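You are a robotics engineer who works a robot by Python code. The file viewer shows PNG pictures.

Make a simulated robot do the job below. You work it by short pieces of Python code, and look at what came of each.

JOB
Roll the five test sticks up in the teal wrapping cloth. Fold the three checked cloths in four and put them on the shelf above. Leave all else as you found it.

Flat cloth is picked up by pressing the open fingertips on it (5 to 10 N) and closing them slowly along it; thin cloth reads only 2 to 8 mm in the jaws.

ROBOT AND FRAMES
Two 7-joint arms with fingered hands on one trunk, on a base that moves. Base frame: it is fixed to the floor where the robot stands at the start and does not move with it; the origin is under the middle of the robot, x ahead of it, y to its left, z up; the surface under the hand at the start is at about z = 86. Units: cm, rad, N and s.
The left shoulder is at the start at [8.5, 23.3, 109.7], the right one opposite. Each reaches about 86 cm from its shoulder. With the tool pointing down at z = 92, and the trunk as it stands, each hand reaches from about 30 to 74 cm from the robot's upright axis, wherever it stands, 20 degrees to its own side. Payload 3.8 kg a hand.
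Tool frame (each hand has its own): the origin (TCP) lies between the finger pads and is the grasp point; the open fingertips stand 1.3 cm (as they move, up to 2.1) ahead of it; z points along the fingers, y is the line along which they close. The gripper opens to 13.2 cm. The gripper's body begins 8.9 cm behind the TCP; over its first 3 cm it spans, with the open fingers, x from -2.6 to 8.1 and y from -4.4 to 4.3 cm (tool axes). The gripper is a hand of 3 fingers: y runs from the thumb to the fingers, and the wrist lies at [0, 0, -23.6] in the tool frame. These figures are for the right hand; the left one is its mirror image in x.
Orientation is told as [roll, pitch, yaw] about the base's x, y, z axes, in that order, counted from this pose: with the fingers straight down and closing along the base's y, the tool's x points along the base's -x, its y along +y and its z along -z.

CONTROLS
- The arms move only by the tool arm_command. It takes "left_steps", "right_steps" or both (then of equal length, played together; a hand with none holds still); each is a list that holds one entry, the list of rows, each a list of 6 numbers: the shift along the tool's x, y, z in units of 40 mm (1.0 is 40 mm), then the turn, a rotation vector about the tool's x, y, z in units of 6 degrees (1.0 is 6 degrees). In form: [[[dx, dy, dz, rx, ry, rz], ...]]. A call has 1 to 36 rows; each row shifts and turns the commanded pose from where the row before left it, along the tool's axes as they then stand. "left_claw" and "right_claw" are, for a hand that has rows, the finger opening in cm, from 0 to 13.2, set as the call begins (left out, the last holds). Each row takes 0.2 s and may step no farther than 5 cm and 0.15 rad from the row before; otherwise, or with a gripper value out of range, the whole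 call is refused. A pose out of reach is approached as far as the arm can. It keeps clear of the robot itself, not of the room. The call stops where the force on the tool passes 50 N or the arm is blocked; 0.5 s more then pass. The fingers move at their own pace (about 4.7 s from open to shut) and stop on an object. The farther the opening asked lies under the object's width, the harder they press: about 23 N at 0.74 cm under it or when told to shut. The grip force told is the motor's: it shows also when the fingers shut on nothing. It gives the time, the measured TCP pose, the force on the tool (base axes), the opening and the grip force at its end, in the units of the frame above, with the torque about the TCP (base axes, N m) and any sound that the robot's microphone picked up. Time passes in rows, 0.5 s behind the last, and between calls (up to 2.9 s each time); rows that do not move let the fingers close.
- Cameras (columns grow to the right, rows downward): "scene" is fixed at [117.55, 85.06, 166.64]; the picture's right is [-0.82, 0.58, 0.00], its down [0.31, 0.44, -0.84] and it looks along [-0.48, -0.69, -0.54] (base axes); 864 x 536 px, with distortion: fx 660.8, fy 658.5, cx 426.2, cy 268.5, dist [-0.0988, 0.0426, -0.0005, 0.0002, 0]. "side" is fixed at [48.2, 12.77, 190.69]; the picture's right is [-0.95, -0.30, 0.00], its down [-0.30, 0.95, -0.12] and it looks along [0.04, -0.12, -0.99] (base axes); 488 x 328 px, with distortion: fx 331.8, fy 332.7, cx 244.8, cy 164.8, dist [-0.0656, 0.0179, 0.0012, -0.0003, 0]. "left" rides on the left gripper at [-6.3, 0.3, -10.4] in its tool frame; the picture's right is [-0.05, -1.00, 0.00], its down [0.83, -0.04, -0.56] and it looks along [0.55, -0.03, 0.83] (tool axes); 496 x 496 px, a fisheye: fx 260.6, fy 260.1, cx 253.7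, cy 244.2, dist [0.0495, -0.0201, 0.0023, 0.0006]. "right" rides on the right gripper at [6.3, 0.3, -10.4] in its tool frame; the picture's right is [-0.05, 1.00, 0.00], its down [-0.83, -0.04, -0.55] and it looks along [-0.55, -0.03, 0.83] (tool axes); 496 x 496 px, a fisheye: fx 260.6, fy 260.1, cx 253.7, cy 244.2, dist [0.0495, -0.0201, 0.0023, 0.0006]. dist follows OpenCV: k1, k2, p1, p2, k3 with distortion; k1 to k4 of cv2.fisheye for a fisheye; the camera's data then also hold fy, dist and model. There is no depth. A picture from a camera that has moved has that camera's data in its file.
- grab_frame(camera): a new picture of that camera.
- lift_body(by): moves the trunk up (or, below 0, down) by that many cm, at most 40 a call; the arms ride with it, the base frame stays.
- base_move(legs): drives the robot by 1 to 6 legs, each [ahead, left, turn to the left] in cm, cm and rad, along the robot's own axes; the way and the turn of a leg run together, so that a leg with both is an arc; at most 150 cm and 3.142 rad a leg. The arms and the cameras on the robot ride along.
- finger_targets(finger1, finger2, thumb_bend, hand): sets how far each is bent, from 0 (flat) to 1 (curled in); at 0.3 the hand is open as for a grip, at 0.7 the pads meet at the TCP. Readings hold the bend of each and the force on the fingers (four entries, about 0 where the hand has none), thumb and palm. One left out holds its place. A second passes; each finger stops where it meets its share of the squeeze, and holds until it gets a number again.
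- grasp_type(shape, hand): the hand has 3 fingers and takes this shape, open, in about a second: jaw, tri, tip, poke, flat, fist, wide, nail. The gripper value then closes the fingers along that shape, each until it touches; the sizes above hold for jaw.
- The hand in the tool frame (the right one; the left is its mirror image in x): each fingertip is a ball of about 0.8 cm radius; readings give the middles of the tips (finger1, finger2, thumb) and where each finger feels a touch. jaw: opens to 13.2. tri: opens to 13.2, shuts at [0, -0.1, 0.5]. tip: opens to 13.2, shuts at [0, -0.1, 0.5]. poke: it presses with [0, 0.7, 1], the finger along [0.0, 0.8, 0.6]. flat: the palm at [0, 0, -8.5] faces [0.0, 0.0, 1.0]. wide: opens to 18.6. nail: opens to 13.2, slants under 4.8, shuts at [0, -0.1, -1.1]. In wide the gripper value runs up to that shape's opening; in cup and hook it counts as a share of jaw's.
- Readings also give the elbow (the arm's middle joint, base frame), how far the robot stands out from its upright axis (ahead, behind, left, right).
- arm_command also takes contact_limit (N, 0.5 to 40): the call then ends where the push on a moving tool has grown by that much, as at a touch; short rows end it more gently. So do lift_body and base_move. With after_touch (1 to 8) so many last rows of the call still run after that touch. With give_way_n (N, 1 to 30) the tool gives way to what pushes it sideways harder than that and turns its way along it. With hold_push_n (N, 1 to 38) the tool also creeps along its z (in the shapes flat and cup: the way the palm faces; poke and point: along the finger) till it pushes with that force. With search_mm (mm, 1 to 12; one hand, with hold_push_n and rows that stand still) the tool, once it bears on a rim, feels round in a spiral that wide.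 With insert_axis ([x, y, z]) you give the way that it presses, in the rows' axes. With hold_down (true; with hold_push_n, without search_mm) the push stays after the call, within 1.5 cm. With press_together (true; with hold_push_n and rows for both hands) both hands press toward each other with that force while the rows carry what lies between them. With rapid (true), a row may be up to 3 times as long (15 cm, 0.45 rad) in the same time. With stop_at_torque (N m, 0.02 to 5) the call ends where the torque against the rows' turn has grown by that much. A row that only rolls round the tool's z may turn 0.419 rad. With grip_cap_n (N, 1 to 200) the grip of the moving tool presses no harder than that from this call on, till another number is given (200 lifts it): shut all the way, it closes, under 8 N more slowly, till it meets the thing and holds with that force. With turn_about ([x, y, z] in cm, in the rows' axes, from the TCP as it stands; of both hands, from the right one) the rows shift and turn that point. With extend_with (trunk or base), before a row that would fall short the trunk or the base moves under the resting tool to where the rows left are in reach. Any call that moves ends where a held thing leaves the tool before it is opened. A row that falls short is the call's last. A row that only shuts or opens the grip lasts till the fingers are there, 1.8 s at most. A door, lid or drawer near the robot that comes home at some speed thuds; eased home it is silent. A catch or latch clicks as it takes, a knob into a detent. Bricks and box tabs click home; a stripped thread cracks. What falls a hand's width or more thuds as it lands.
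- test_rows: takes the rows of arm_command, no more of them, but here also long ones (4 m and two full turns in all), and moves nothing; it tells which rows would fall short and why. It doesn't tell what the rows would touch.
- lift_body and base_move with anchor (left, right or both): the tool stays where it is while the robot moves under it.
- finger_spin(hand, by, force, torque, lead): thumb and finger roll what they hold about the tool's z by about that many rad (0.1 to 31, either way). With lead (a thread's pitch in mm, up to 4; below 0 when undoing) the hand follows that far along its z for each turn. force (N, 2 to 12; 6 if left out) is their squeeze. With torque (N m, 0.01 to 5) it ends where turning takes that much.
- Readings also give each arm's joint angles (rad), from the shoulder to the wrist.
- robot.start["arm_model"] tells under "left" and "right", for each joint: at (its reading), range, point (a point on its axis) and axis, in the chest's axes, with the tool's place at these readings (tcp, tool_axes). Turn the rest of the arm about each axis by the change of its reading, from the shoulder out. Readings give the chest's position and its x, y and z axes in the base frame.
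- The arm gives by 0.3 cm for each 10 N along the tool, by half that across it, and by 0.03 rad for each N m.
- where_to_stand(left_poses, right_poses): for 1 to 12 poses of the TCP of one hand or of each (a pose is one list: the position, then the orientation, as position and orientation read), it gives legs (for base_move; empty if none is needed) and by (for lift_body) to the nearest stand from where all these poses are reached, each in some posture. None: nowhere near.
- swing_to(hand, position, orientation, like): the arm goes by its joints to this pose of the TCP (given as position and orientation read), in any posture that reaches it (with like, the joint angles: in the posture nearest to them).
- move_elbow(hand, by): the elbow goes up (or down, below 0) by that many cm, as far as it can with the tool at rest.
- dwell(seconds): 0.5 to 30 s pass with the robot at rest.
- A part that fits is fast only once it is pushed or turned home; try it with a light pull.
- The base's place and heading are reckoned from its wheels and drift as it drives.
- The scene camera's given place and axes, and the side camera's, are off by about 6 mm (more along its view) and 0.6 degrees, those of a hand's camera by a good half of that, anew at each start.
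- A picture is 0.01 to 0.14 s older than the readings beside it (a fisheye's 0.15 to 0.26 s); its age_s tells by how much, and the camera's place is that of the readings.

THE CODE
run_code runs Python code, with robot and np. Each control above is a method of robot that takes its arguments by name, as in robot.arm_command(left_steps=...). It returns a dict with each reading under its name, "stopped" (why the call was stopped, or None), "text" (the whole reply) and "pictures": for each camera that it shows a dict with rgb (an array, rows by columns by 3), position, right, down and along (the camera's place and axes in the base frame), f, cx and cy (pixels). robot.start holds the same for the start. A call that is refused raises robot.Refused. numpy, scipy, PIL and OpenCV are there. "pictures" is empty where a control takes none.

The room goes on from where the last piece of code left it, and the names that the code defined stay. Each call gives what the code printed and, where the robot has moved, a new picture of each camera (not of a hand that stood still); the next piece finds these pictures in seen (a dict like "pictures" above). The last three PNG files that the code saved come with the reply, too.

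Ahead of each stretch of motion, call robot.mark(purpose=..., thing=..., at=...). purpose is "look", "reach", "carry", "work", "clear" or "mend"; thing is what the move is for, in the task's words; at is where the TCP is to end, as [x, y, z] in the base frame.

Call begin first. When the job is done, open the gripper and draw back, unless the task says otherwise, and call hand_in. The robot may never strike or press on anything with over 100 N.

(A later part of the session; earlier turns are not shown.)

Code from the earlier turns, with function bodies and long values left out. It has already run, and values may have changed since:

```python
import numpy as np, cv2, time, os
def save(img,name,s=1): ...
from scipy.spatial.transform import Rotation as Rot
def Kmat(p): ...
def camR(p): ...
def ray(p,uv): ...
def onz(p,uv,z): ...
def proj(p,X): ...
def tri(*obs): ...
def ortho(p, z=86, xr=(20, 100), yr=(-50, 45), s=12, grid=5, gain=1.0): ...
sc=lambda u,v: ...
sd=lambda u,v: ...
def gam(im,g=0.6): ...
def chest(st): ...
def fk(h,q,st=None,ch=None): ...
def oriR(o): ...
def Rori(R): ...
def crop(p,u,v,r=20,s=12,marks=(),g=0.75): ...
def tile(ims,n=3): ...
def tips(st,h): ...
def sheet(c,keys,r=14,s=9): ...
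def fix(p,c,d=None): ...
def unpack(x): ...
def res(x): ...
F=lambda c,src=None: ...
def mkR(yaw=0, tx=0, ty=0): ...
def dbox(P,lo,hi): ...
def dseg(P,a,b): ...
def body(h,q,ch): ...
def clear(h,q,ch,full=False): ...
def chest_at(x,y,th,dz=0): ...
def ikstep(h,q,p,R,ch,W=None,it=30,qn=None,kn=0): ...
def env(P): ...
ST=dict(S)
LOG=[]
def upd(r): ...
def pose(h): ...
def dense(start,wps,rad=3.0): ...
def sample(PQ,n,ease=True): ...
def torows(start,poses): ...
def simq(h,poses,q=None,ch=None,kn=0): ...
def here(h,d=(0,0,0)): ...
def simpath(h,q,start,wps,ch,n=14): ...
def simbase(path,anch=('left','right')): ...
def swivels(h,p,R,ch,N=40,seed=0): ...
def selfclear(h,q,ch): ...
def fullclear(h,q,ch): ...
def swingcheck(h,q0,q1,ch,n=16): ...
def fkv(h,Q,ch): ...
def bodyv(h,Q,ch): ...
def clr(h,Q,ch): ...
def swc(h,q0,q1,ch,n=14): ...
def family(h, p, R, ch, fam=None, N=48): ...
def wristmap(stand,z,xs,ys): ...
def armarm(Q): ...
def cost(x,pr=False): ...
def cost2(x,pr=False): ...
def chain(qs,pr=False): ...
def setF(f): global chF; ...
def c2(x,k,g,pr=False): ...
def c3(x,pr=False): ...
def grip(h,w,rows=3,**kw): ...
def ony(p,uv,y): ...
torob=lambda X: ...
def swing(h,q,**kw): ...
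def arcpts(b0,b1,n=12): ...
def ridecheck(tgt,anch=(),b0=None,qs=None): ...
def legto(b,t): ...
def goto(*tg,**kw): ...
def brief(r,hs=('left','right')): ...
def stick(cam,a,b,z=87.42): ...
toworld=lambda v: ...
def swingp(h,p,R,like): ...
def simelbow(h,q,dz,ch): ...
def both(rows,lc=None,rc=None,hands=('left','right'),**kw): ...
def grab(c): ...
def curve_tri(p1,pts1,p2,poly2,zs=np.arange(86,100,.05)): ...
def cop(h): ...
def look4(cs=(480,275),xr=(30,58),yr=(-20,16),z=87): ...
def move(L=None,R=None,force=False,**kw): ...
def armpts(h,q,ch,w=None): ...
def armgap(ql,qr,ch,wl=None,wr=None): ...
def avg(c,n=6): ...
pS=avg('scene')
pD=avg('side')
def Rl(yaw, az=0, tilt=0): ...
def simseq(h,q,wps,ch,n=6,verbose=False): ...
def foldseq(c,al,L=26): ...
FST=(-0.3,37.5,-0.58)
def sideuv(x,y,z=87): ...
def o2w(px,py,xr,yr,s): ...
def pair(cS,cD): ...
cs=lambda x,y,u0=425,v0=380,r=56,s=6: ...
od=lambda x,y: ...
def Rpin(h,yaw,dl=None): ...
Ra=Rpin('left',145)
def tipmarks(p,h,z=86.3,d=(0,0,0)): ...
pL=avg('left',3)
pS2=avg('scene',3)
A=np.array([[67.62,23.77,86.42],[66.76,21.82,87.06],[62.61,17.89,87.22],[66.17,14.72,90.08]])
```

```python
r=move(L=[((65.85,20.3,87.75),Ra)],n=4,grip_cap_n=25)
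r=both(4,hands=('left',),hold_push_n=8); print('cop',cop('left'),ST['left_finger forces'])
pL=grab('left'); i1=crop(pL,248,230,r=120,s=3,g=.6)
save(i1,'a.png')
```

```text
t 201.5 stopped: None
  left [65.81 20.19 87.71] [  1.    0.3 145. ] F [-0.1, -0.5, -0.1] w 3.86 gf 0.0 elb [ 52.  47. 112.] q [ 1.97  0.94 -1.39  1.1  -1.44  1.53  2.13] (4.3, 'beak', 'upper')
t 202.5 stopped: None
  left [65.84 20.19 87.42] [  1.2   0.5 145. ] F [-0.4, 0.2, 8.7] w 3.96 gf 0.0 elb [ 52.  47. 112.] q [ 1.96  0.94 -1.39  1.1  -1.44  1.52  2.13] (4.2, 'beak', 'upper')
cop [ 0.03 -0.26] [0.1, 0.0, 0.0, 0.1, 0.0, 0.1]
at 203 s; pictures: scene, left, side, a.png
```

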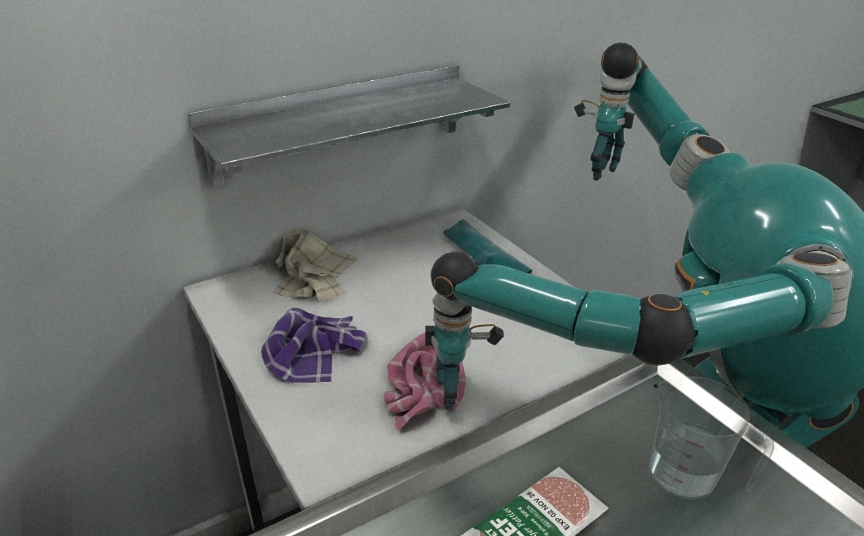

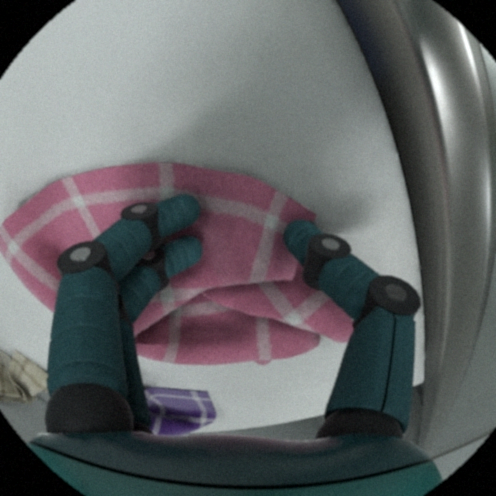

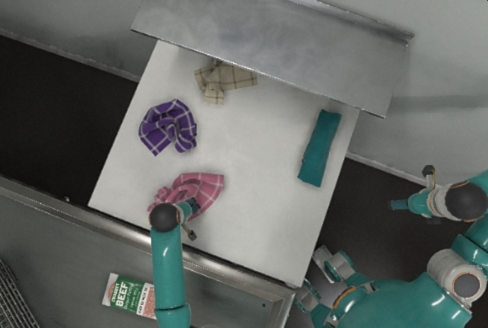

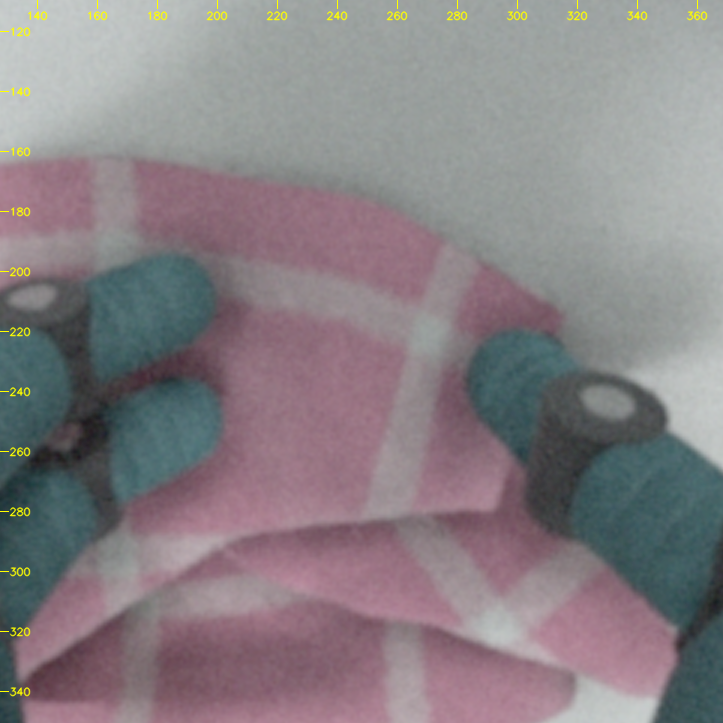

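```python
r=both(10,lc=0,hands=('left',),hold_push_n=8); print(ST['left_fingertips'],ST['left_finger forces'])
pL=grab('left'); save(crop(pL,248,230,r=120,s=3,g=.6),'a.png')
```

```text
t 206.9 stopped: None
  left [65.83 20.06 87.42] [  1.2   0.6 145. ] F [-1.2, -1.1, 8.3] w 0.02 gf 23.2 elb [ 52.  47. 112.] q [ 1.96  0.93 -1.39  1.1  -1.44  1.52  2.13] (4.2, 'beak', 'upper')
[[-1.17, 0.56, 0.6], [1.14, 0.62, 0.35], [0.0, -0.71, 0.29]] [0.0, 0.1, 0.0, 0.0, 0.0, 0.0]
at 207 s; pictures: scene, left, side, a.png
```

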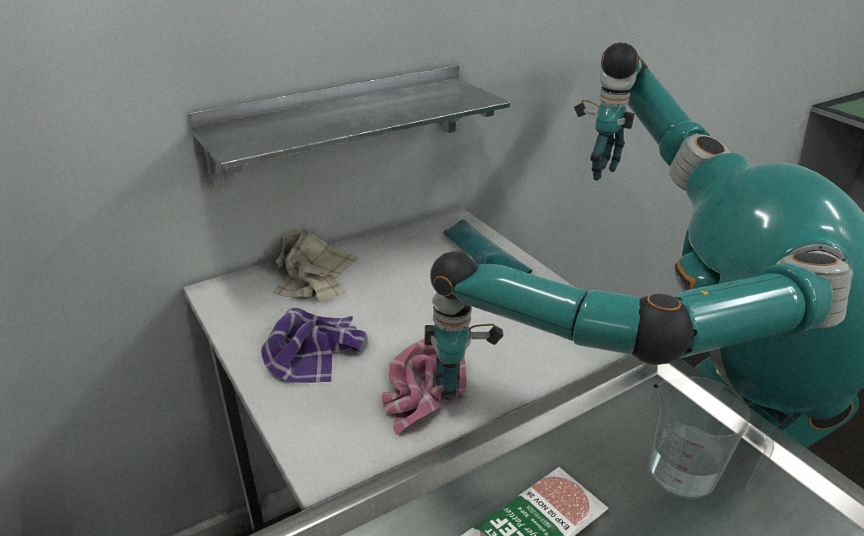

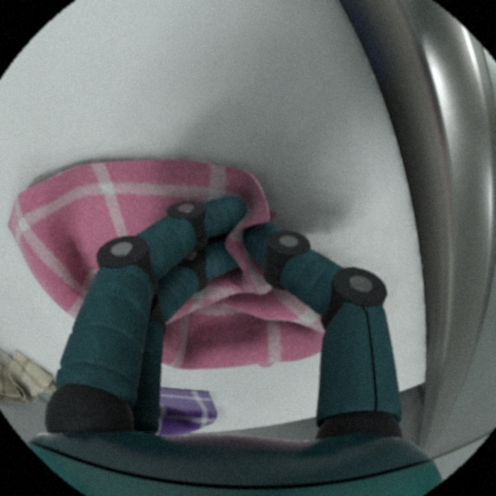

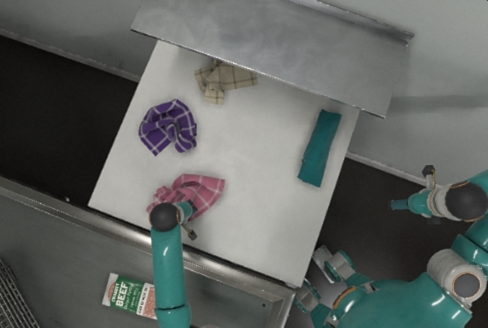

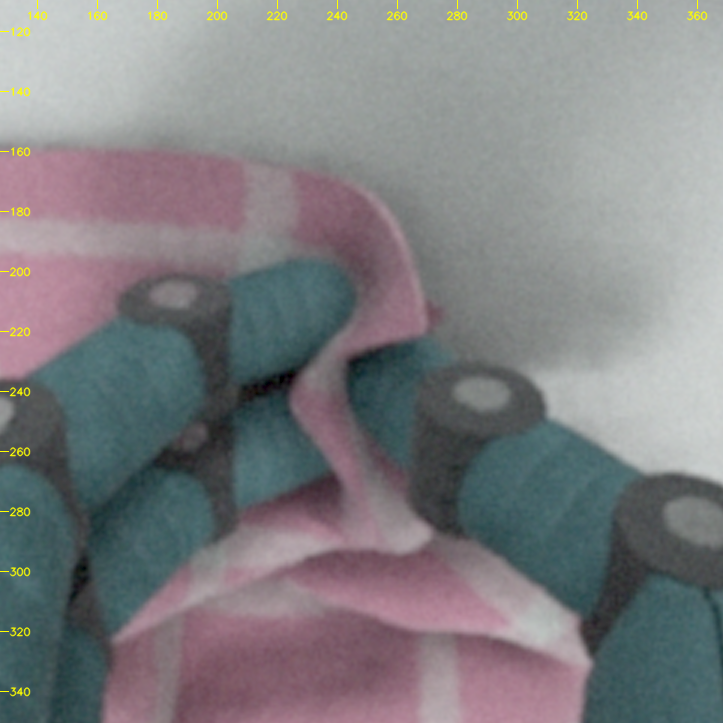

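```python
def Rt(yaw,az=0,tilt=0): return Rl(yaw,az,tilt)
def sim2(L=None,R=None,n=14,rad=3.0,every=2,wl=None,wr=None):
    Q={}; 
    for h,w in(('left',L),('right',R)):
        if w is None: Q[h]=[(np.array(ST[h+'_joint angles']),0,clear(h,ST[h+'_joint angles'],chest(ST)))]*n
        else: Q[h]=simq(h,sample(dense(pose(h),w,rad),n))
    ch=chest(ST)
    for i in list(range(every-1,n-1,every))+[n-1]:
        s=''
        for h,w in(('left',L),('right',R)):
            if w is None: continue
            q,e,c=Q[h][i]; t,_,pts,_=fk(h,q,ch=ch); s+=f"{h[0]} {t.round(0)} q{q.round(2)} e{e:.1f} {c} self{clr(h,q[None],ch)[1][0]:.0f} | "
        print(s,armgap(Q['left'][i][0],Q['right'][i][0],ch,wl,wr))
    return Q
np.set_printoptions(linewidth=220,suppress=True)
WL=[((65,19.5,100),Rt(135,-50,8)),((53,15,120),Rt(105,-50,42))]
WR=[((22,4,106),Rt(70,30,15)),((36,6,103),Rt(30,30,50))]
Q=sim2(WL,WR)
```

```text
l [66. 20. 92.] q[ 2.02  0.98 -1.37  1.16 -1.43  1.56  2.11] e0.0 (5.5, 'beak', 'upper') self17 | r [ 13.   1. 106.] q[ 2.15  1.7  -0.91  2.32 -0.84  1.77  0.52] e0.0 (11.3, 'wall', 'upper') self17 |  (34.2, 'upper', 'upper')
l [65. 20. 98.] q[ 2.11  1.01 -1.34  1.19 -1.43  1.6   2.06] e0.0 (7.2, 'beak', 'upper') self18 | r [ 17.   2. 106.] q[ 2.15  1.61 -0.95  2.28 -0.91  1.67  0.8 ] e0.0 (11.0, 'wall', 'upper') self15 |  (34.1, 'upper', 'upper')
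l [ 63.  19. 103.] q[ 2.18  1.07 -1.3   1.33 -1.45  1.6   2.06] e0.0 (8.4, 'beak', 'upper') self18 | r [ 21.   4. 106.] q[ 2.16  1.53 -0.99  2.25 -1.    1.56  1.07] e0.0 (11.0, 'wall', 'upper') self14 |  (34.1, 'upper', 'upper')
l [ 61.  18. 107.] q[ 2.25  1.13 -1.26  1.5  -1.49  1.57  2.08] e0.0 (9.4, 'beak', 'upper') self18 | r [ 26.   5. 105.] q[ 2.1   1.53 -1.02  2.23 -1.06  1.37  1.21] e0.0 (10.7, 'wall', 'upper') self14 |  (29.6, 'fing', 'fing')
l [ 58.  17. 112.] q[ 2.31  1.16 -1.22  1.63 -1.53  1.55  2.07] e0.0 (10.4, 'beak', 'upper') self18 | r [ 30.   5. 104.] q[ 2.02  1.54 -1.04  2.22 -1.13  1.14  1.35] e0.0 (10.3, 'wall', 'upper') self16 |  (25.3, 'fing', 'fing')
l [ 55.  16. 117.] q[ 2.38  1.17 -1.17  1.72 -1.56  1.52  2.05] e0.0 (11.4, 'beak', 'upper') self18 | r [ 34.   6. 104.] q[ 1.94  1.53 -1.08  2.24 -1.26  0.9   1.56] e0.0 (9.1, 'shelf', 'fore') self18 |  (22.3, 'fing', 'fing')
l [ 53.  15. 120.] q[ 2.42  1.18 -1.15  1.76 -1.59  1.51  2.02] e0.0 (11.9, 'beak', 'upper') self18 | r [ 36.   6. 103.] q[ 1.9   1.5  -1.11  2.25 -1.4   0.76  1.74] e0.0 (8.9, 'shelf', 'fore') self20 |  (20.8, 'fing', 'fing')
at 207 s; pictures: none, as the robot has not moved
```

```python
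robot.mark(purpose='work',thing='pink checked cloth',at=[53,15,120])
r=move(L=WL,R=WR,n=15,hold=2,rc=5.0)
def look3(c,rs=100,rd=50):
    global pL,pR,pS,pD
    pL=avg('left',3); pR=avg('right',3); pS=avg('scene',3); pD=avg('side',3)
    a=proj(pS,np.array([c],float))[0]; b=proj(pD,np.array([c],float))[0]
    save(tile([crop(pL,248,248,r=170,s=2,g=.6),crop(pR,248,248,r=170,s=2,g=.6),crop(pS,*a,r=113,s=3,g=.6) if rs>90 else crop(pS,*a,r=68,s=5,g=.6),crop(pD,*b,r=68,s=5,g=.7) if rd>55 else crop(pD,*b,r=48,s=7,g=.7)],2),'a.png')
look3((53,15,104))
print(ST['left_fingertips'])
```

```text
t 210.4 stopped: None
  left [ 53.08  14.94 119.58] [-20.4  36.9  98.3] F [-0.7, -0.3, 0.3] w 0.0 gf 22.7 elb [ 48.  53. 125.] q [ 2.4   1.17 -1.13  1.76 -1.59  1.52  2.02] (11.7, 'beak', 'upper')
  right [ 36.06   6.01 102.98] [  0.4 -50.   29.8] F [-0.2, -0.4, 0.8] w 4.95 gf 0.1 elb [ -5. -18. 116.] q [ 1.89  1.5  -1.09  2.25 -1.39  0.76  1.74] (8.8, 'shelf', 'fore')
[[-1.17, 0.4, 0.5], [1.14, 0.62, 0.35], [0.0, -0.71, 0.29]]
at 211 s; pictures: scene, right, left, side, a.png
```

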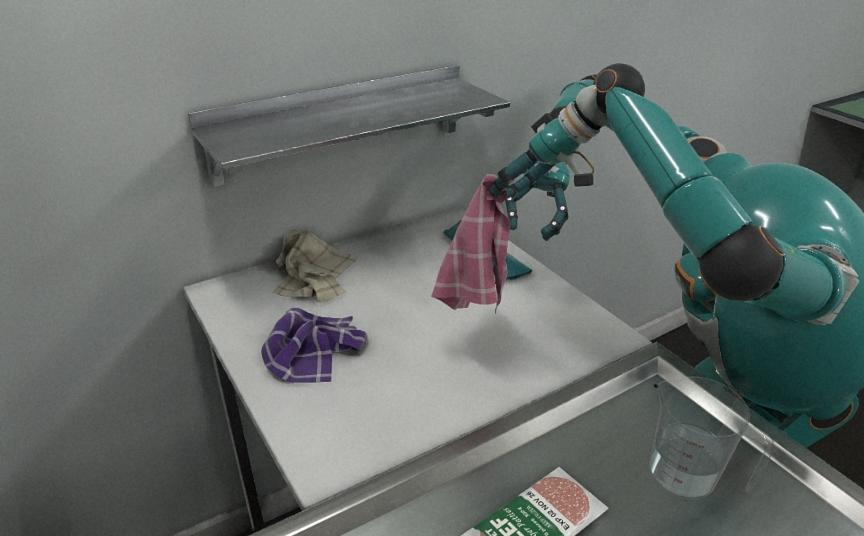

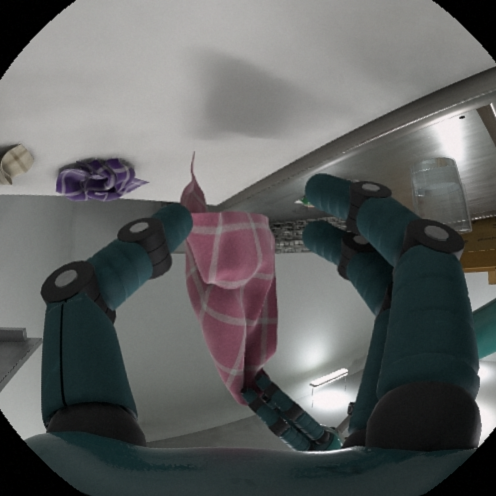

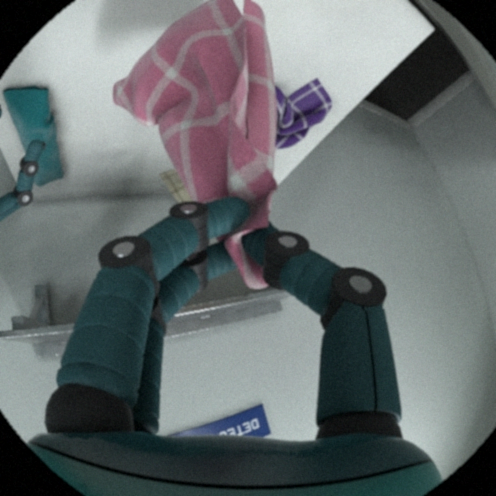

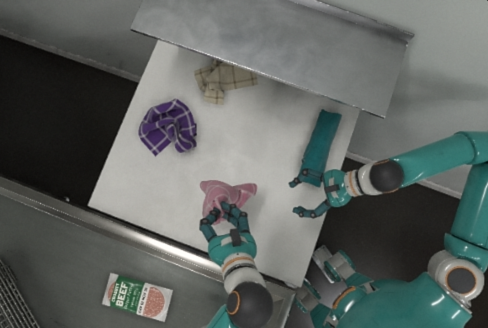

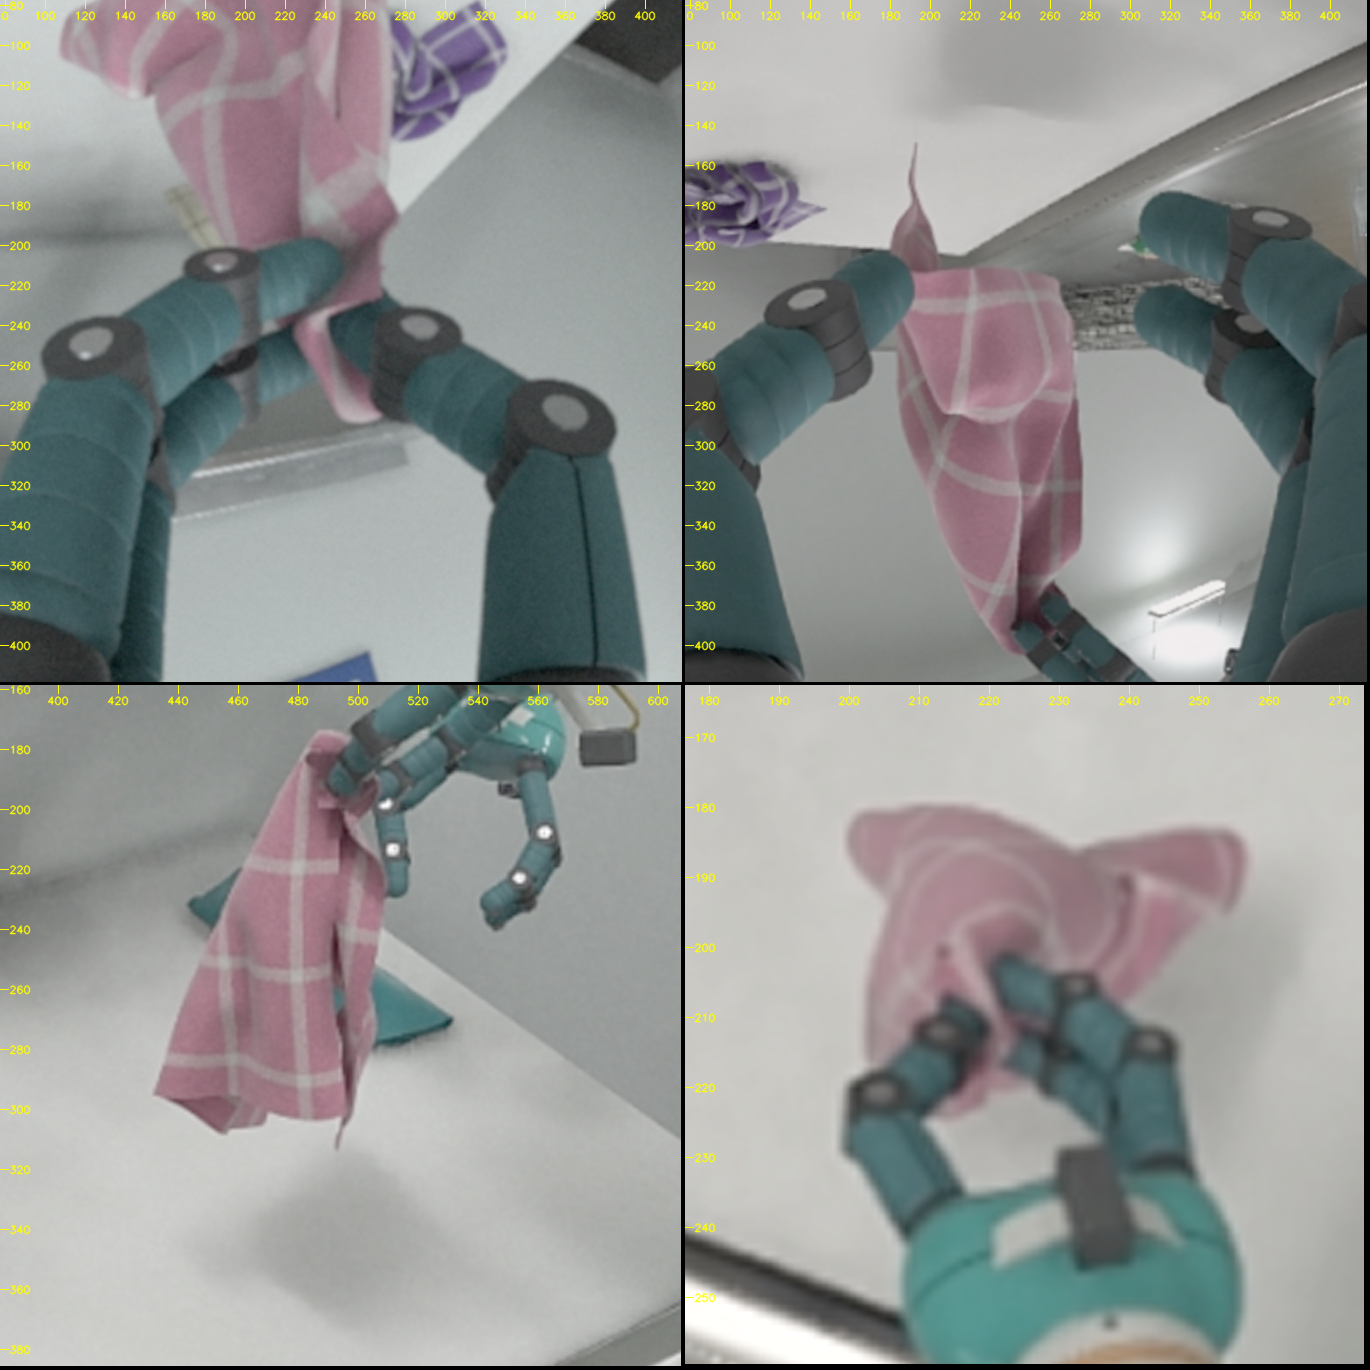

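```python
def upright(p,c,half=20,s=17,g=.6,grid=True):
    # view of camera p redrawn on the vertical plane through c that faces the camera; right/up in cm
    c=np.array(c,float); v=c-p['position']; v[2]=0; v/=np.linalg.norm(v); u=np.array([v[1],-v[0],0])
    n=int(2*half*s); a=(np.arange(n)+.5)/s-half; U,V=np.meshgrid(a,-a)
    P=c+U.ravel()[:,None]*u+V.ravel()[:,None]*np.array([0,0,1.]); uv=proj(p,P).astype(np.float32)
    im=gam(cv2.remap(p['rgb'],uv[:,0].reshape(n,n),uv[:,1].reshape(n,n),cv2.INTER_CUBIC),g).copy()
    back=lambda x,y: proj(p,(c+((x+.5)/s-half)*u+np.array([0,0,half-(y+.5)/s]))[None])[0]
    return im,back
pL=avg('left',5); pR=avg('right',5); pS=avg('scene',5); pD=avg('side',5)
c=(53,15,105)
iR,bR=upright(pR,c); iS,bS=upright(pS,c)
save(tile([iR,iS,crop(pL,200,120,r=113,s=3,g=.6),crop(pD,228,205,r=34,s=10,g=.8)],2),'a.png')
```

```text
at 213 s; pictures: a.png
```

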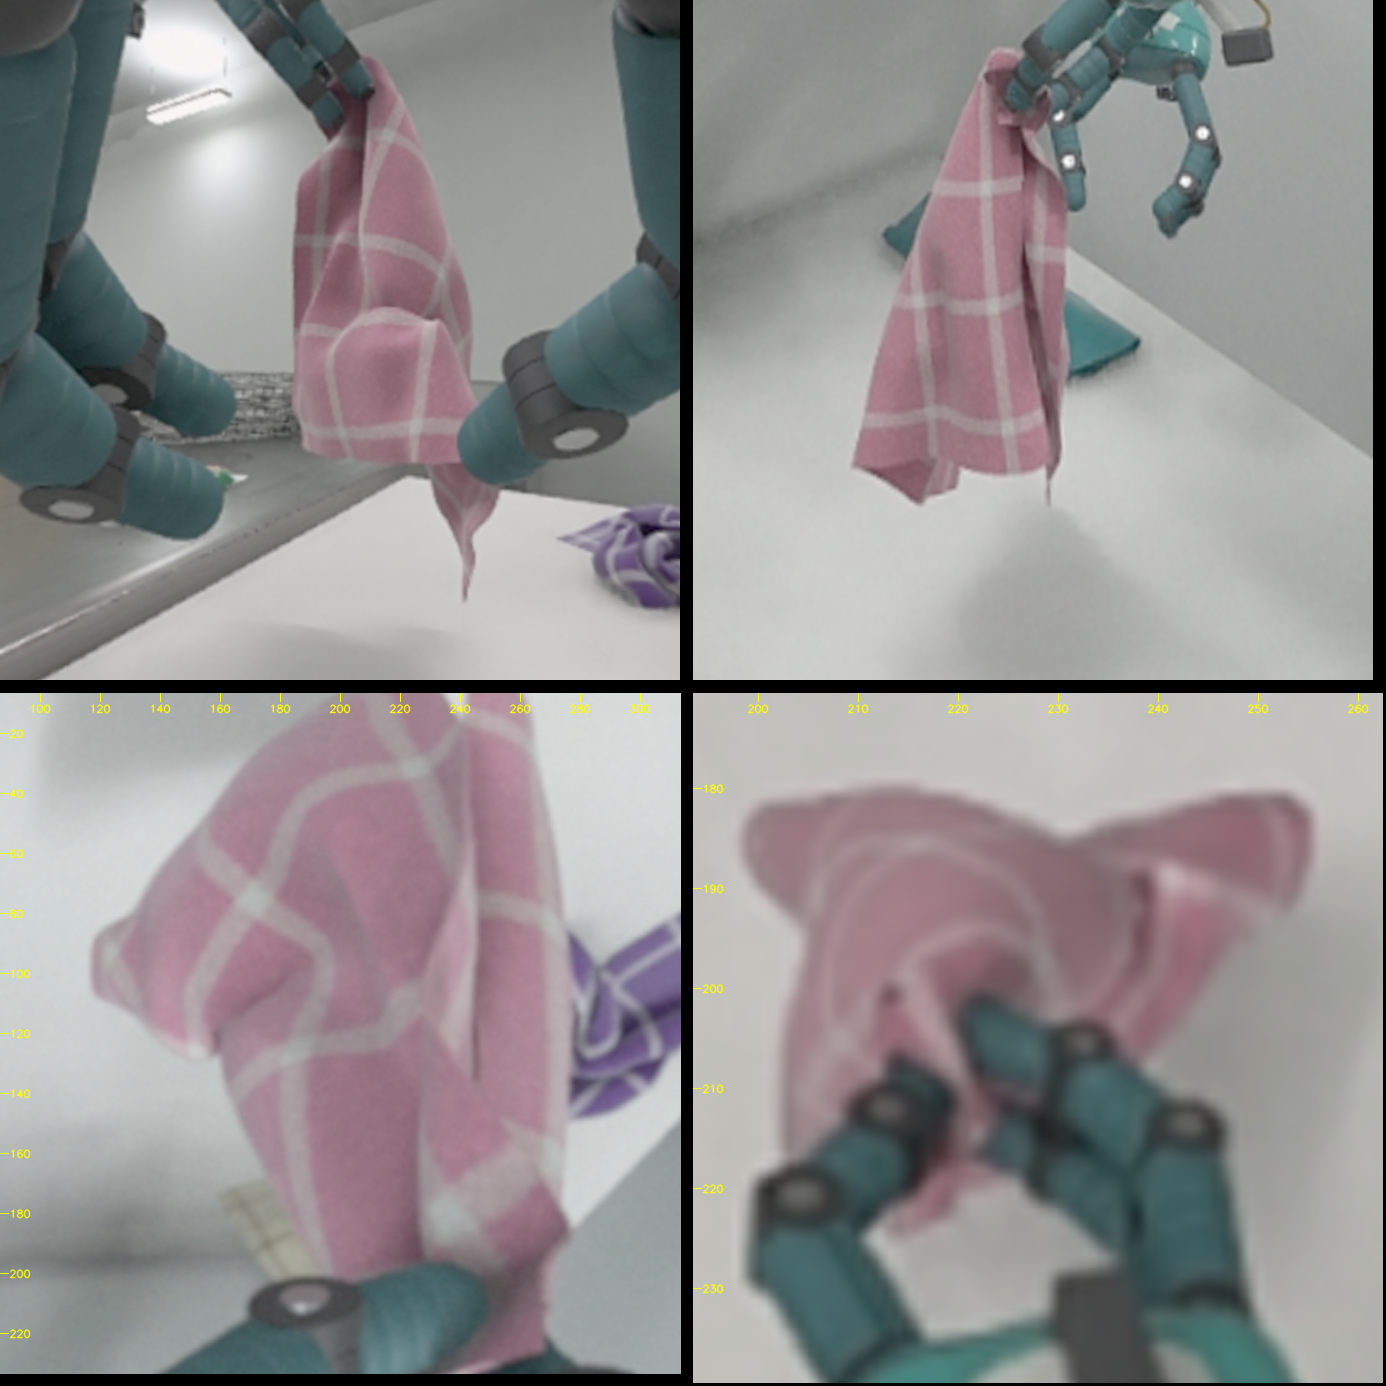

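```python
for nm,a in[('tip1',(1049,505)),('tip2',(920,503)),('tip3',(853,466)),('D',(1050,470)),('t4',(958,483))]:
    for b in[(465,600),(303,447),(497,492),(430,465)]:
        print(nm,b,tri((pS,bS(a[0]-693,a[1])),(pR,bR(*b))))
save(tile([crop(pS,475,280,r=48,s=7,g=.6),crop(pR,215,200,r=68,s=5,g=.6),crop(pL,230,60,r=68,s=5,g=.6),crop(pS,490,210,r=48,s=7,g=.6)],2),'a.png')
```

```text
tip1 (465, 600) (array([49.15,  9.03, 91.75]), [2.62, 2.62])
tip1 (303, 447) (array([54.79, 18.5 , 98.03]), [0.12, 0.12])
tip1 (497, 492) (array([51.33,  9.56, 95.06]), [4.52, 4.52])
tip1 (430, 465) (array([53.2 , 12.63, 96.4 ]), [3.3, 3.3])
tip2 (465, 600) (array([54.39,  7.23, 91.28]), [0.82, 0.82])
tip2 (303, 447) (array([59.52, 17.69, 98.47]), [3.5, 3.5])
tip2 (497, 492) (array([57.34,  8.08, 95.03]), [1.53, 1.53])
tip2 (430, 465) (array([58.91, 11.57, 96.63]), [0.2, 0.2])
tip3 (465, 600) (array([56.13,  5.7 , 92.05]), [3.11, 3.11])
tip3 (303, 447) (array([60.91, 16.38, 99.35]), [5.57, 5.57])
tip3 (497, 492) (array([59.44,  6.73, 95.81]), [0.59, 0.59])
tip3 (430, 465) (array([60.82, 10.34, 97.46]), [1.9, 1.9])
D (465, 600) (array([47.87,  8.31, 92.66]), [2.18, 2.18])
D (303, 447) (array([53.26, 17.27, 98.51]), [0.36, 0.36])
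D (497, 492) (array([49.98,  8.82, 95.74]), [3.98, 3.98])
D (430, 465) (array([51.75, 11.74, 96.99]), [2.85, 2.85])
t4 (465, 600) (array([52.15,  7.3 , 91.93]), [0.1, 0.1])
t4 (303, 447) (array([57.28, 17.17, 98.6 ]), [2.7, 2.7])
t4 (497, 492) (array([54.87,  8.06, 95.43]), [2.06, 2.06])
t4 (430, 465) (array([56.47, 11.34, 96.89]), [0.8, 0.8])
at 213 s; pictures: a.png
```

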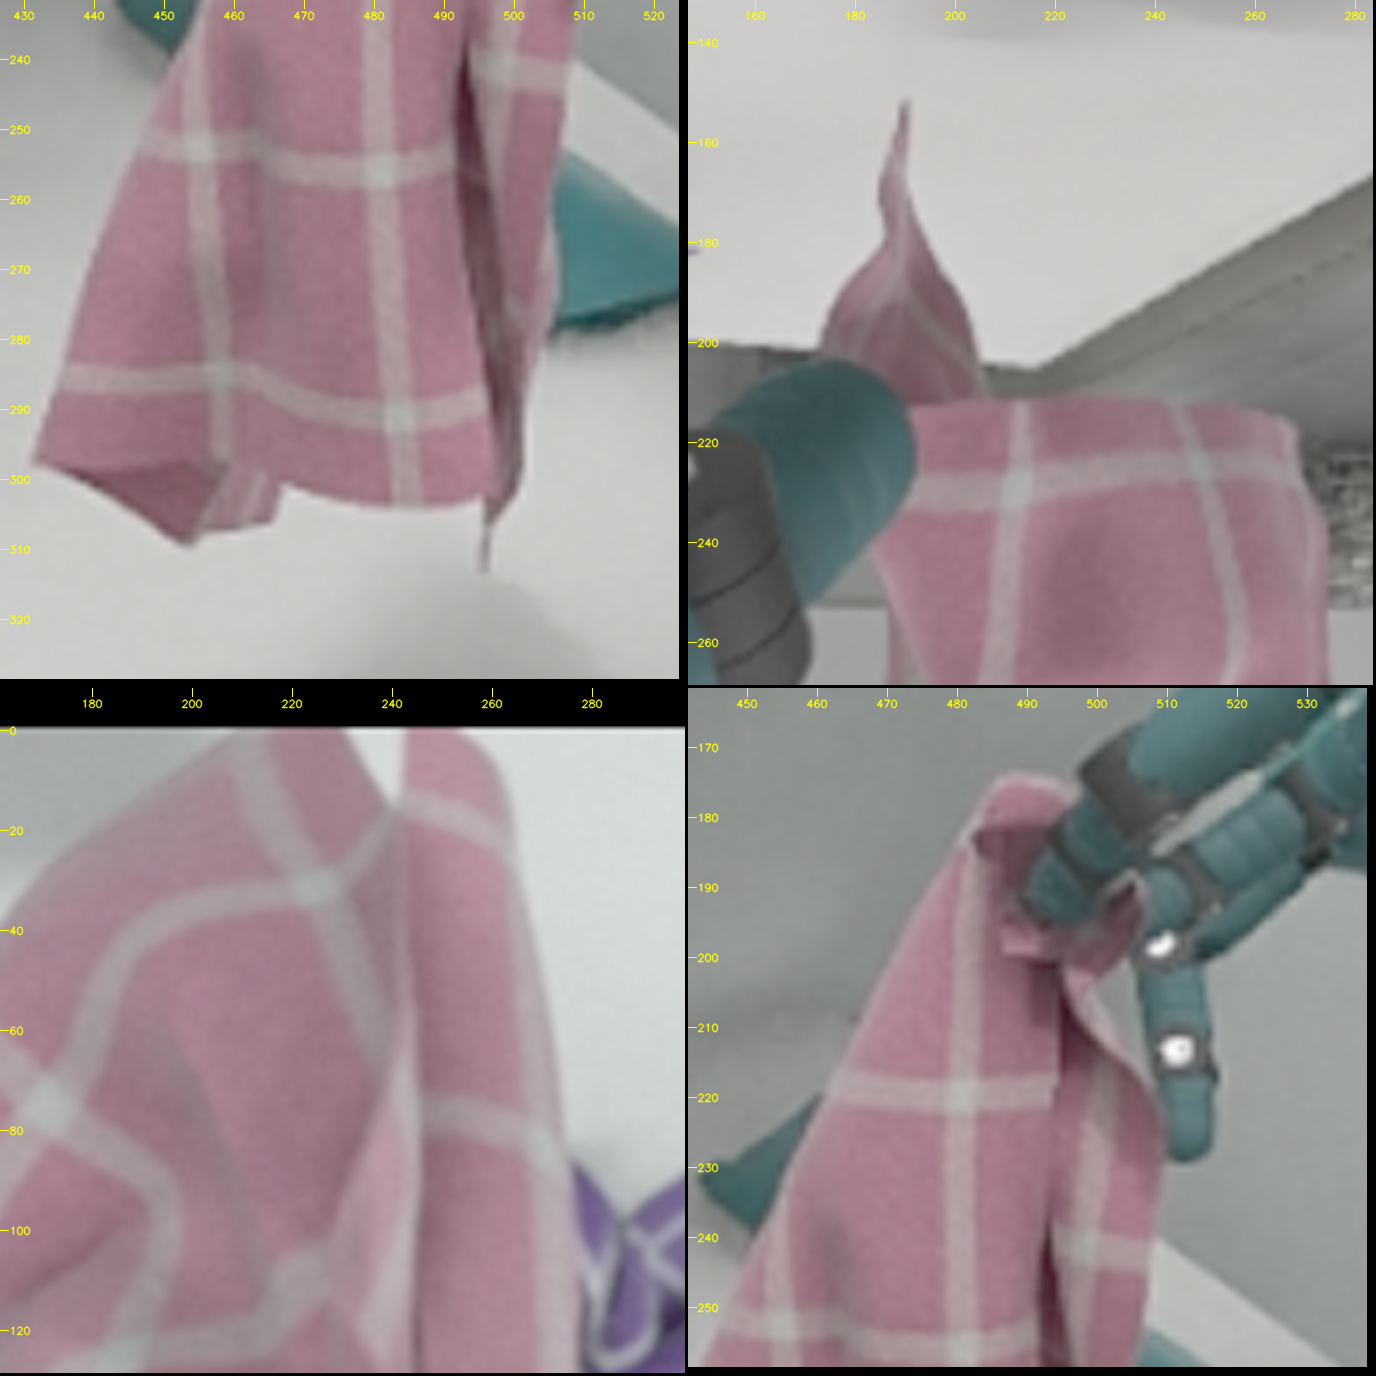

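```python
WL=[((51,19,118),Rt(25,-45,30)),((49,22,117),Rt(-58,-45,25))]
WR=[((38,4,103),Rt(42,42,44)),((44,6.5,103),Rt(60,60,42))]
Q=sim2(WL,WR,n=26,every=3)
```

```text
l [ 53.  16. 119.] q[ 2.4   1.18 -1.13  1.75 -1.54  1.54  1.72] e0.0 (11.7, 'beak', 'upper') self18 | r [ 37.   6. 103.] q[ 1.89  1.48 -1.08  2.18 -1.3   0.81  1.61] e0.0 (7.4, 'shelf', 'fore') self20 |  (20.6, 'fing', 'fing')
l [ 52.  17. 119.] q[ 2.41  1.18 -1.12  1.74 -1.49  1.58  1.36] e0.0 (11.7, 'beak', 'upper') self18 | r [ 37.   5. 103.] q[ 1.89  1.44 -1.07  2.11 -1.22  0.87  1.47] e0.0 (5.8, 'shelf', 'fore') self21 |  (20.2, 'fing', 'fing')
l [ 52.  18. 118.] q[ 2.41  1.18 -1.12  1.74 -1.46  1.63  1.01] e0.0 (11.8, 'beak', 'upper') self18 | r [ 38.   5. 103.] q[ 1.89  1.4  -1.07  2.03 -1.16  0.93  1.36] e0.0 (4.5, 'shelf', 'fore') self20 |  (19.8, 'fing', 'fing')
l [ 51.  19. 118.] q[ 2.42  1.17 -1.12  1.74 -1.45  1.69  0.69] e0.0 (11.9, 'beak', 'upper') self18 | r [ 39.   4. 103.] q[ 1.89  1.35 -1.06  1.95 -1.11  0.99  1.26] e0.0 (3.2, 'shelf', 'fore') self20 |  (19.4, 'fing', 'fing')
l [ 51.  20. 118.] q[ 2.41  1.18 -1.1   1.76 -1.43  1.71  0.35] e0.0 (11.8, 'beak', 'upper') self18 | r [ 40.   5. 103.] q[ 1.9   1.29 -1.06  1.88 -1.08  1.04  1.18] e0.0 (2.3, 'shelf', 'fore') self20 |  (19.1, 'fing', 'fing')
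l [ 50.  20. 118.] q[ 2.4   1.19 -1.08  1.77 -1.4   1.73  0.01] e0.0 (11.7, 'beak', 'upper') self18 | r [ 41.   5. 103.] q[ 1.91  1.23 -1.06  1.79 -1.06  1.09  1.09] e0.0 (1.5, 'shelf', 'fore') self19 |  (18.7, 'fing', 'fing')
l [ 50.  21. 117.] q[ 2.39  1.2  -1.06  1.78 -1.39  1.76 -0.33] e0.0 (11.6, 'beak', 'upper') self19 | r [ 42.   6. 103.] q[ 1.92  1.16 -1.06  1.71 -1.04  1.15  1.01] e0.0 (1.1, 'shelf', 'fore') self19 |  (17.8, 'fing', 'fing')
l [ 49.  22. 117.] q[ 2.38  1.2  -1.04  1.8  -1.37  1.79 -0.67] e0.0 (11.5, 'beak', 'upper') self19 | r [ 43.   6. 103.] q[ 1.94  1.09 -1.06  1.62 -1.02  1.2   0.93] e0.0 (0.6, 'shelf', 'fore') self19 |  (17.1, 'fing', 'fing')
l [ 49.  22. 117.] q[ 2.38  1.2  -1.03  1.8  -1.37  1.8  -0.8 ] e0.0 (11.4, 'beak', 'upper') self19 | r [ 44.   7. 103.] q[ 1.94  1.06 -1.06  1.58 -1.01  1.22  0.9 ] e0.0 (0.6, 'shelf', 'fore') self18 |  (16.9, 'fing', 'fing')
at 213 s; pictures: none, as the robot has not moved
```

```python
WL=[((51.5,19,118.5),Rt(10,-45,30)),((50,22.5,118),Rt(-86,-45,25))]
WR=[((40,9,103),Rt(35,35,47))]
Q=sim2(WL,WR,n=26,every=4)
```

```text
l [ 53.  16. 119.] q[ 2.4   1.18 -1.12  1.74 -1.52  1.55  1.51] e0.0 (11.7, 'beak', 'upper') self18 | r [ 37.   6. 103.] q[ 1.9   1.47 -1.1   2.23 -1.39  0.78  1.73] e0.0 (8.6, 'shelf', 'fore') self20 |  (20.2, 'fing', 'fing')
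l [ 52.  17. 119.] q[ 2.41  1.18 -1.11  1.72 -1.47  1.62  0.96] e0.0 (11.8, 'beak', 'upper') self18 | r [ 37.   7. 103.] q[ 1.91  1.44 -1.1   2.21 -1.39  0.79  1.73] e0.0 (8.3, 'shelf', 'fore') self20 |  (19.3, 'fing', 'fing')
l [ 52.  19. 119.] q[ 2.42  1.17 -1.11  1.71 -1.45  1.7   0.43] e0.0 (11.9, 'beak', 'upper') self18 | r [ 38.   7. 103.] q[ 1.92  1.41 -1.1   2.18 -1.39  0.81  1.72] e0.0 (8.0, 'shelf', 'fore') self20 |  (18.8, 'fing', 'fing')
l [ 51.  20. 118.] q[ 2.41  1.18 -1.09  1.73 -1.42  1.73 -0.1 ] e0.0 (11.8, 'beak', 'upper') self18 | r [ 39.   8. 103.] q[ 1.93  1.37 -1.11  2.16 -1.39  0.83  1.71] e0.0 (7.8, 'shelf', 'fore') self20 |  (18.7, 'fing', 'fing')
l [ 51.  21. 118.] q[ 2.39  1.2  -1.05  1.74 -1.39  1.76 -0.64] e0.0 (11.6, 'beak', 'upper') self19 | r [ 39.   8. 103.] q[ 1.94  1.34 -1.11  2.14 -1.39  0.84  1.7 ] e0.0 (7.5, 'shelf', 'fore') self20 |  (18.3, 'fing', 'fing')
l [ 50.  22. 118.] q[ 2.38  1.2  -1.03  1.75 -1.38  1.81 -1.17] e0.0 (11.5, 'beak', 'upper') self19 | r [ 40.   9. 103.] q[ 1.96  1.31 -1.12  2.11 -1.39  0.86  1.69] e0.0 (7.1, 'shelf', 'fore') self20 |  (17.7, 'fing', 'fing')
l [ 50.  22. 118.] q[ 2.38  1.2  -1.02  1.76 -1.37  1.82 -1.33] e0.0 (11.4, 'beak', 'upper') self19 | r [ 40.   9. 103.] q[ 1.96  1.3  -1.12  2.1  -1.39  0.86  1.69] e0.0 (7.1, 'shelf', 'fore') self20 |  (17.7, 'fing', 'fing')
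at 213 s; pictures: none, as the robot has not moved
```

```python
robot.mark(purpose='reach',thing='pink checked cloth, second corner',at=[47,14.5,98])
r=move(L=WL,R=WR,n=26,hold=2,rc=4.0)
def look2(c,half=20):
    global pL,pR,pS,pD,bR,bS
    pL=avg('left',3); pR=avg('right',3); pS=avg('scene',3); pD=avg('side',3)
    iR,bR=upright(pR,c,half,340/half); iS,bS0=upright(pS,c,half,340/half); bS=lambda x,y:bS0(x-685,y)
    b=proj(pD,np.array([c],float))[0]
    save(tile([iR,iS,crop(pL,248,170,r=170,s=2,g=.6),crop(pD,*b,r=48,s=7,g=.8)],2),'a.png')
look2((49,19,104))
```

```text
t 218.9 stopped: None
  left [ 50.08  22.55 117.91] [ 17.1 -18.4 -89.4] F [0.0, -0.6, 0.0] w 0.0 gf 23.3 elb [ 49.  55. 124.] q [ 2.37  1.2  -1.02  1.76 -1.37  1.83 -1.35] (11.4, 'beak', 'upper')
  right [ 40.07   8.91 102.95] [ -0.2 -46.9  35. ] F [-0.2, -0.1, 0.7] w 4.05 gf 0.0 elb [  1. -18. 115.] q [ 1.97  1.3  -1.14  2.1  -1.38  0.85  1.69] (7.1, 'shelf', 'fore')
at 219 s; pictures: scene, right, left, side, a.png
```

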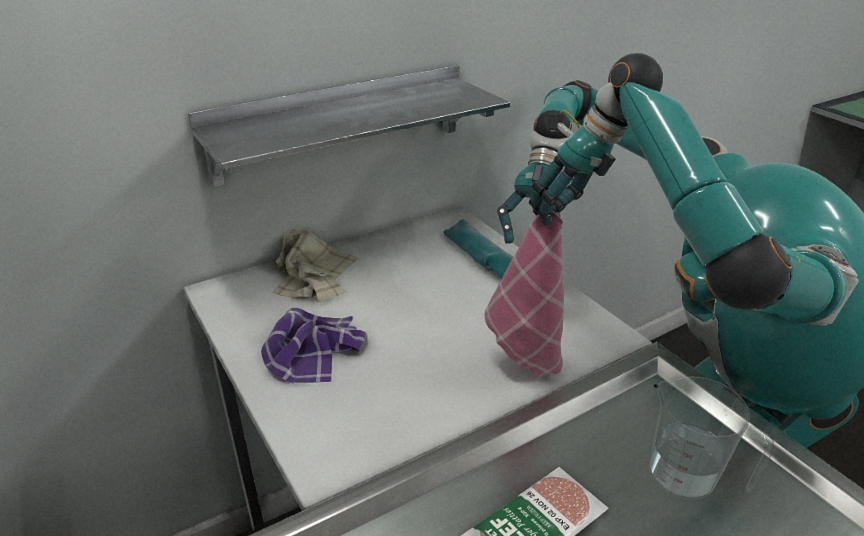

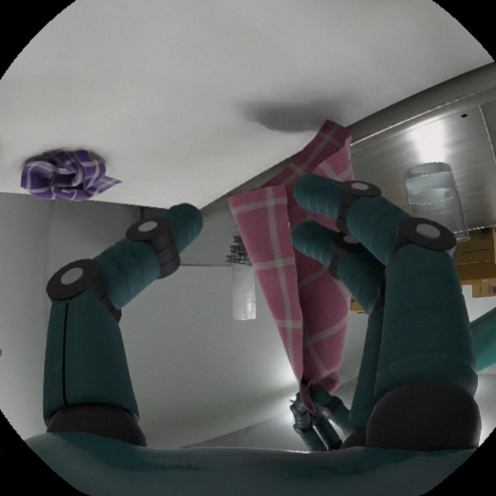

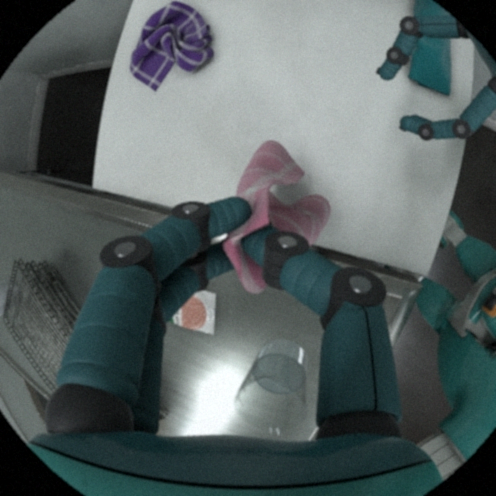

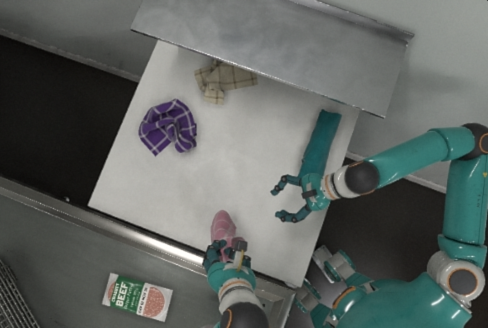

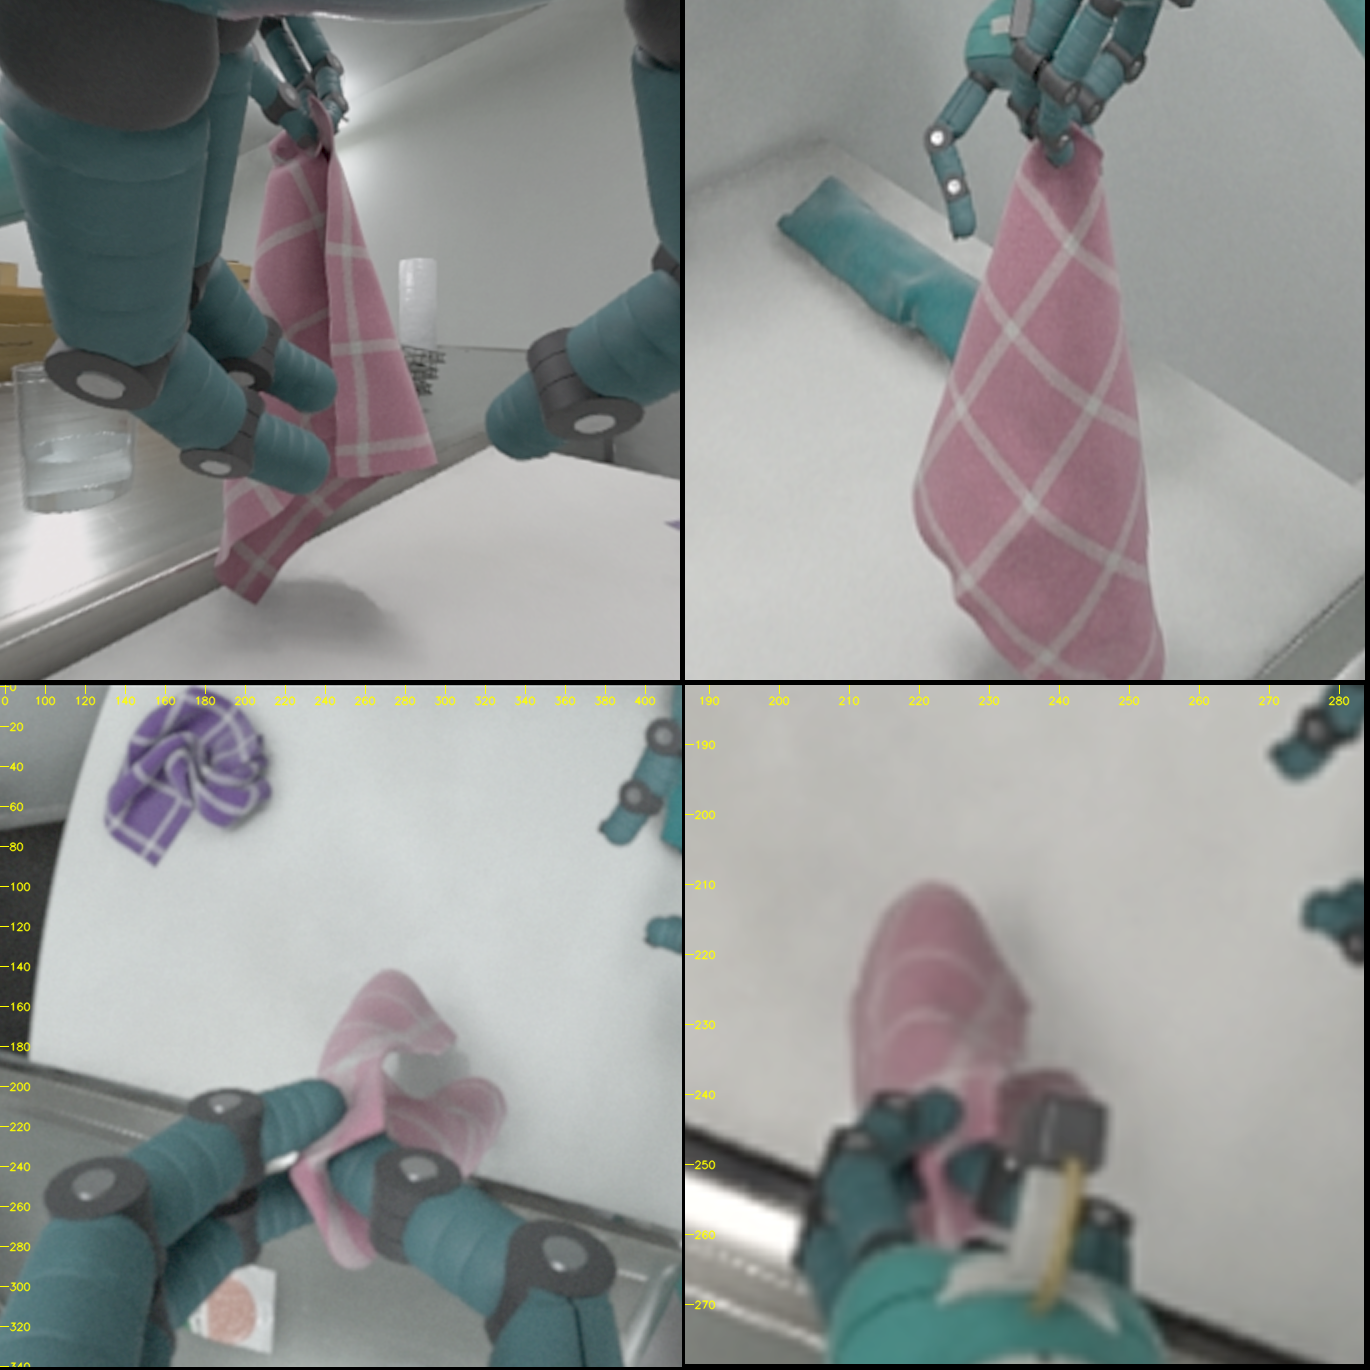

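```python
save(tile([crop(pL,285,185,r=56,s=6,g=.6),crop(pR,265,215,r=56,s=6,g=.6)],2),'a.png')
print(bR(337,476),bR(437,463),bR(362,443))
print('B',tri((pR,bR(337,476)),(pL,(305,177))))
print('B+side',tri((pR,bR(337,476)),(pD,(236,227))))
print('fold',tri((pR,bR(437,463)),(pL,(273,142))), tri((pR,bR(437,463)),(pD,(222,210))))
```

```text
[287.577 184.733] [229.267 196.621] [273.788 204.365]
B (array([48.98, 19.18, 95.93]), [0.0, 0.0])
B+side (array([48.99, 18.84, 96.  ]), [0.27, 0.27])
fold (array([53.74, 15.32, 96.3 ]), [0.12, 0.12]) (array([54.3 , 15.35, 96.15]), [0.12, 0.12])
at 219 s; pictures: a.png
```

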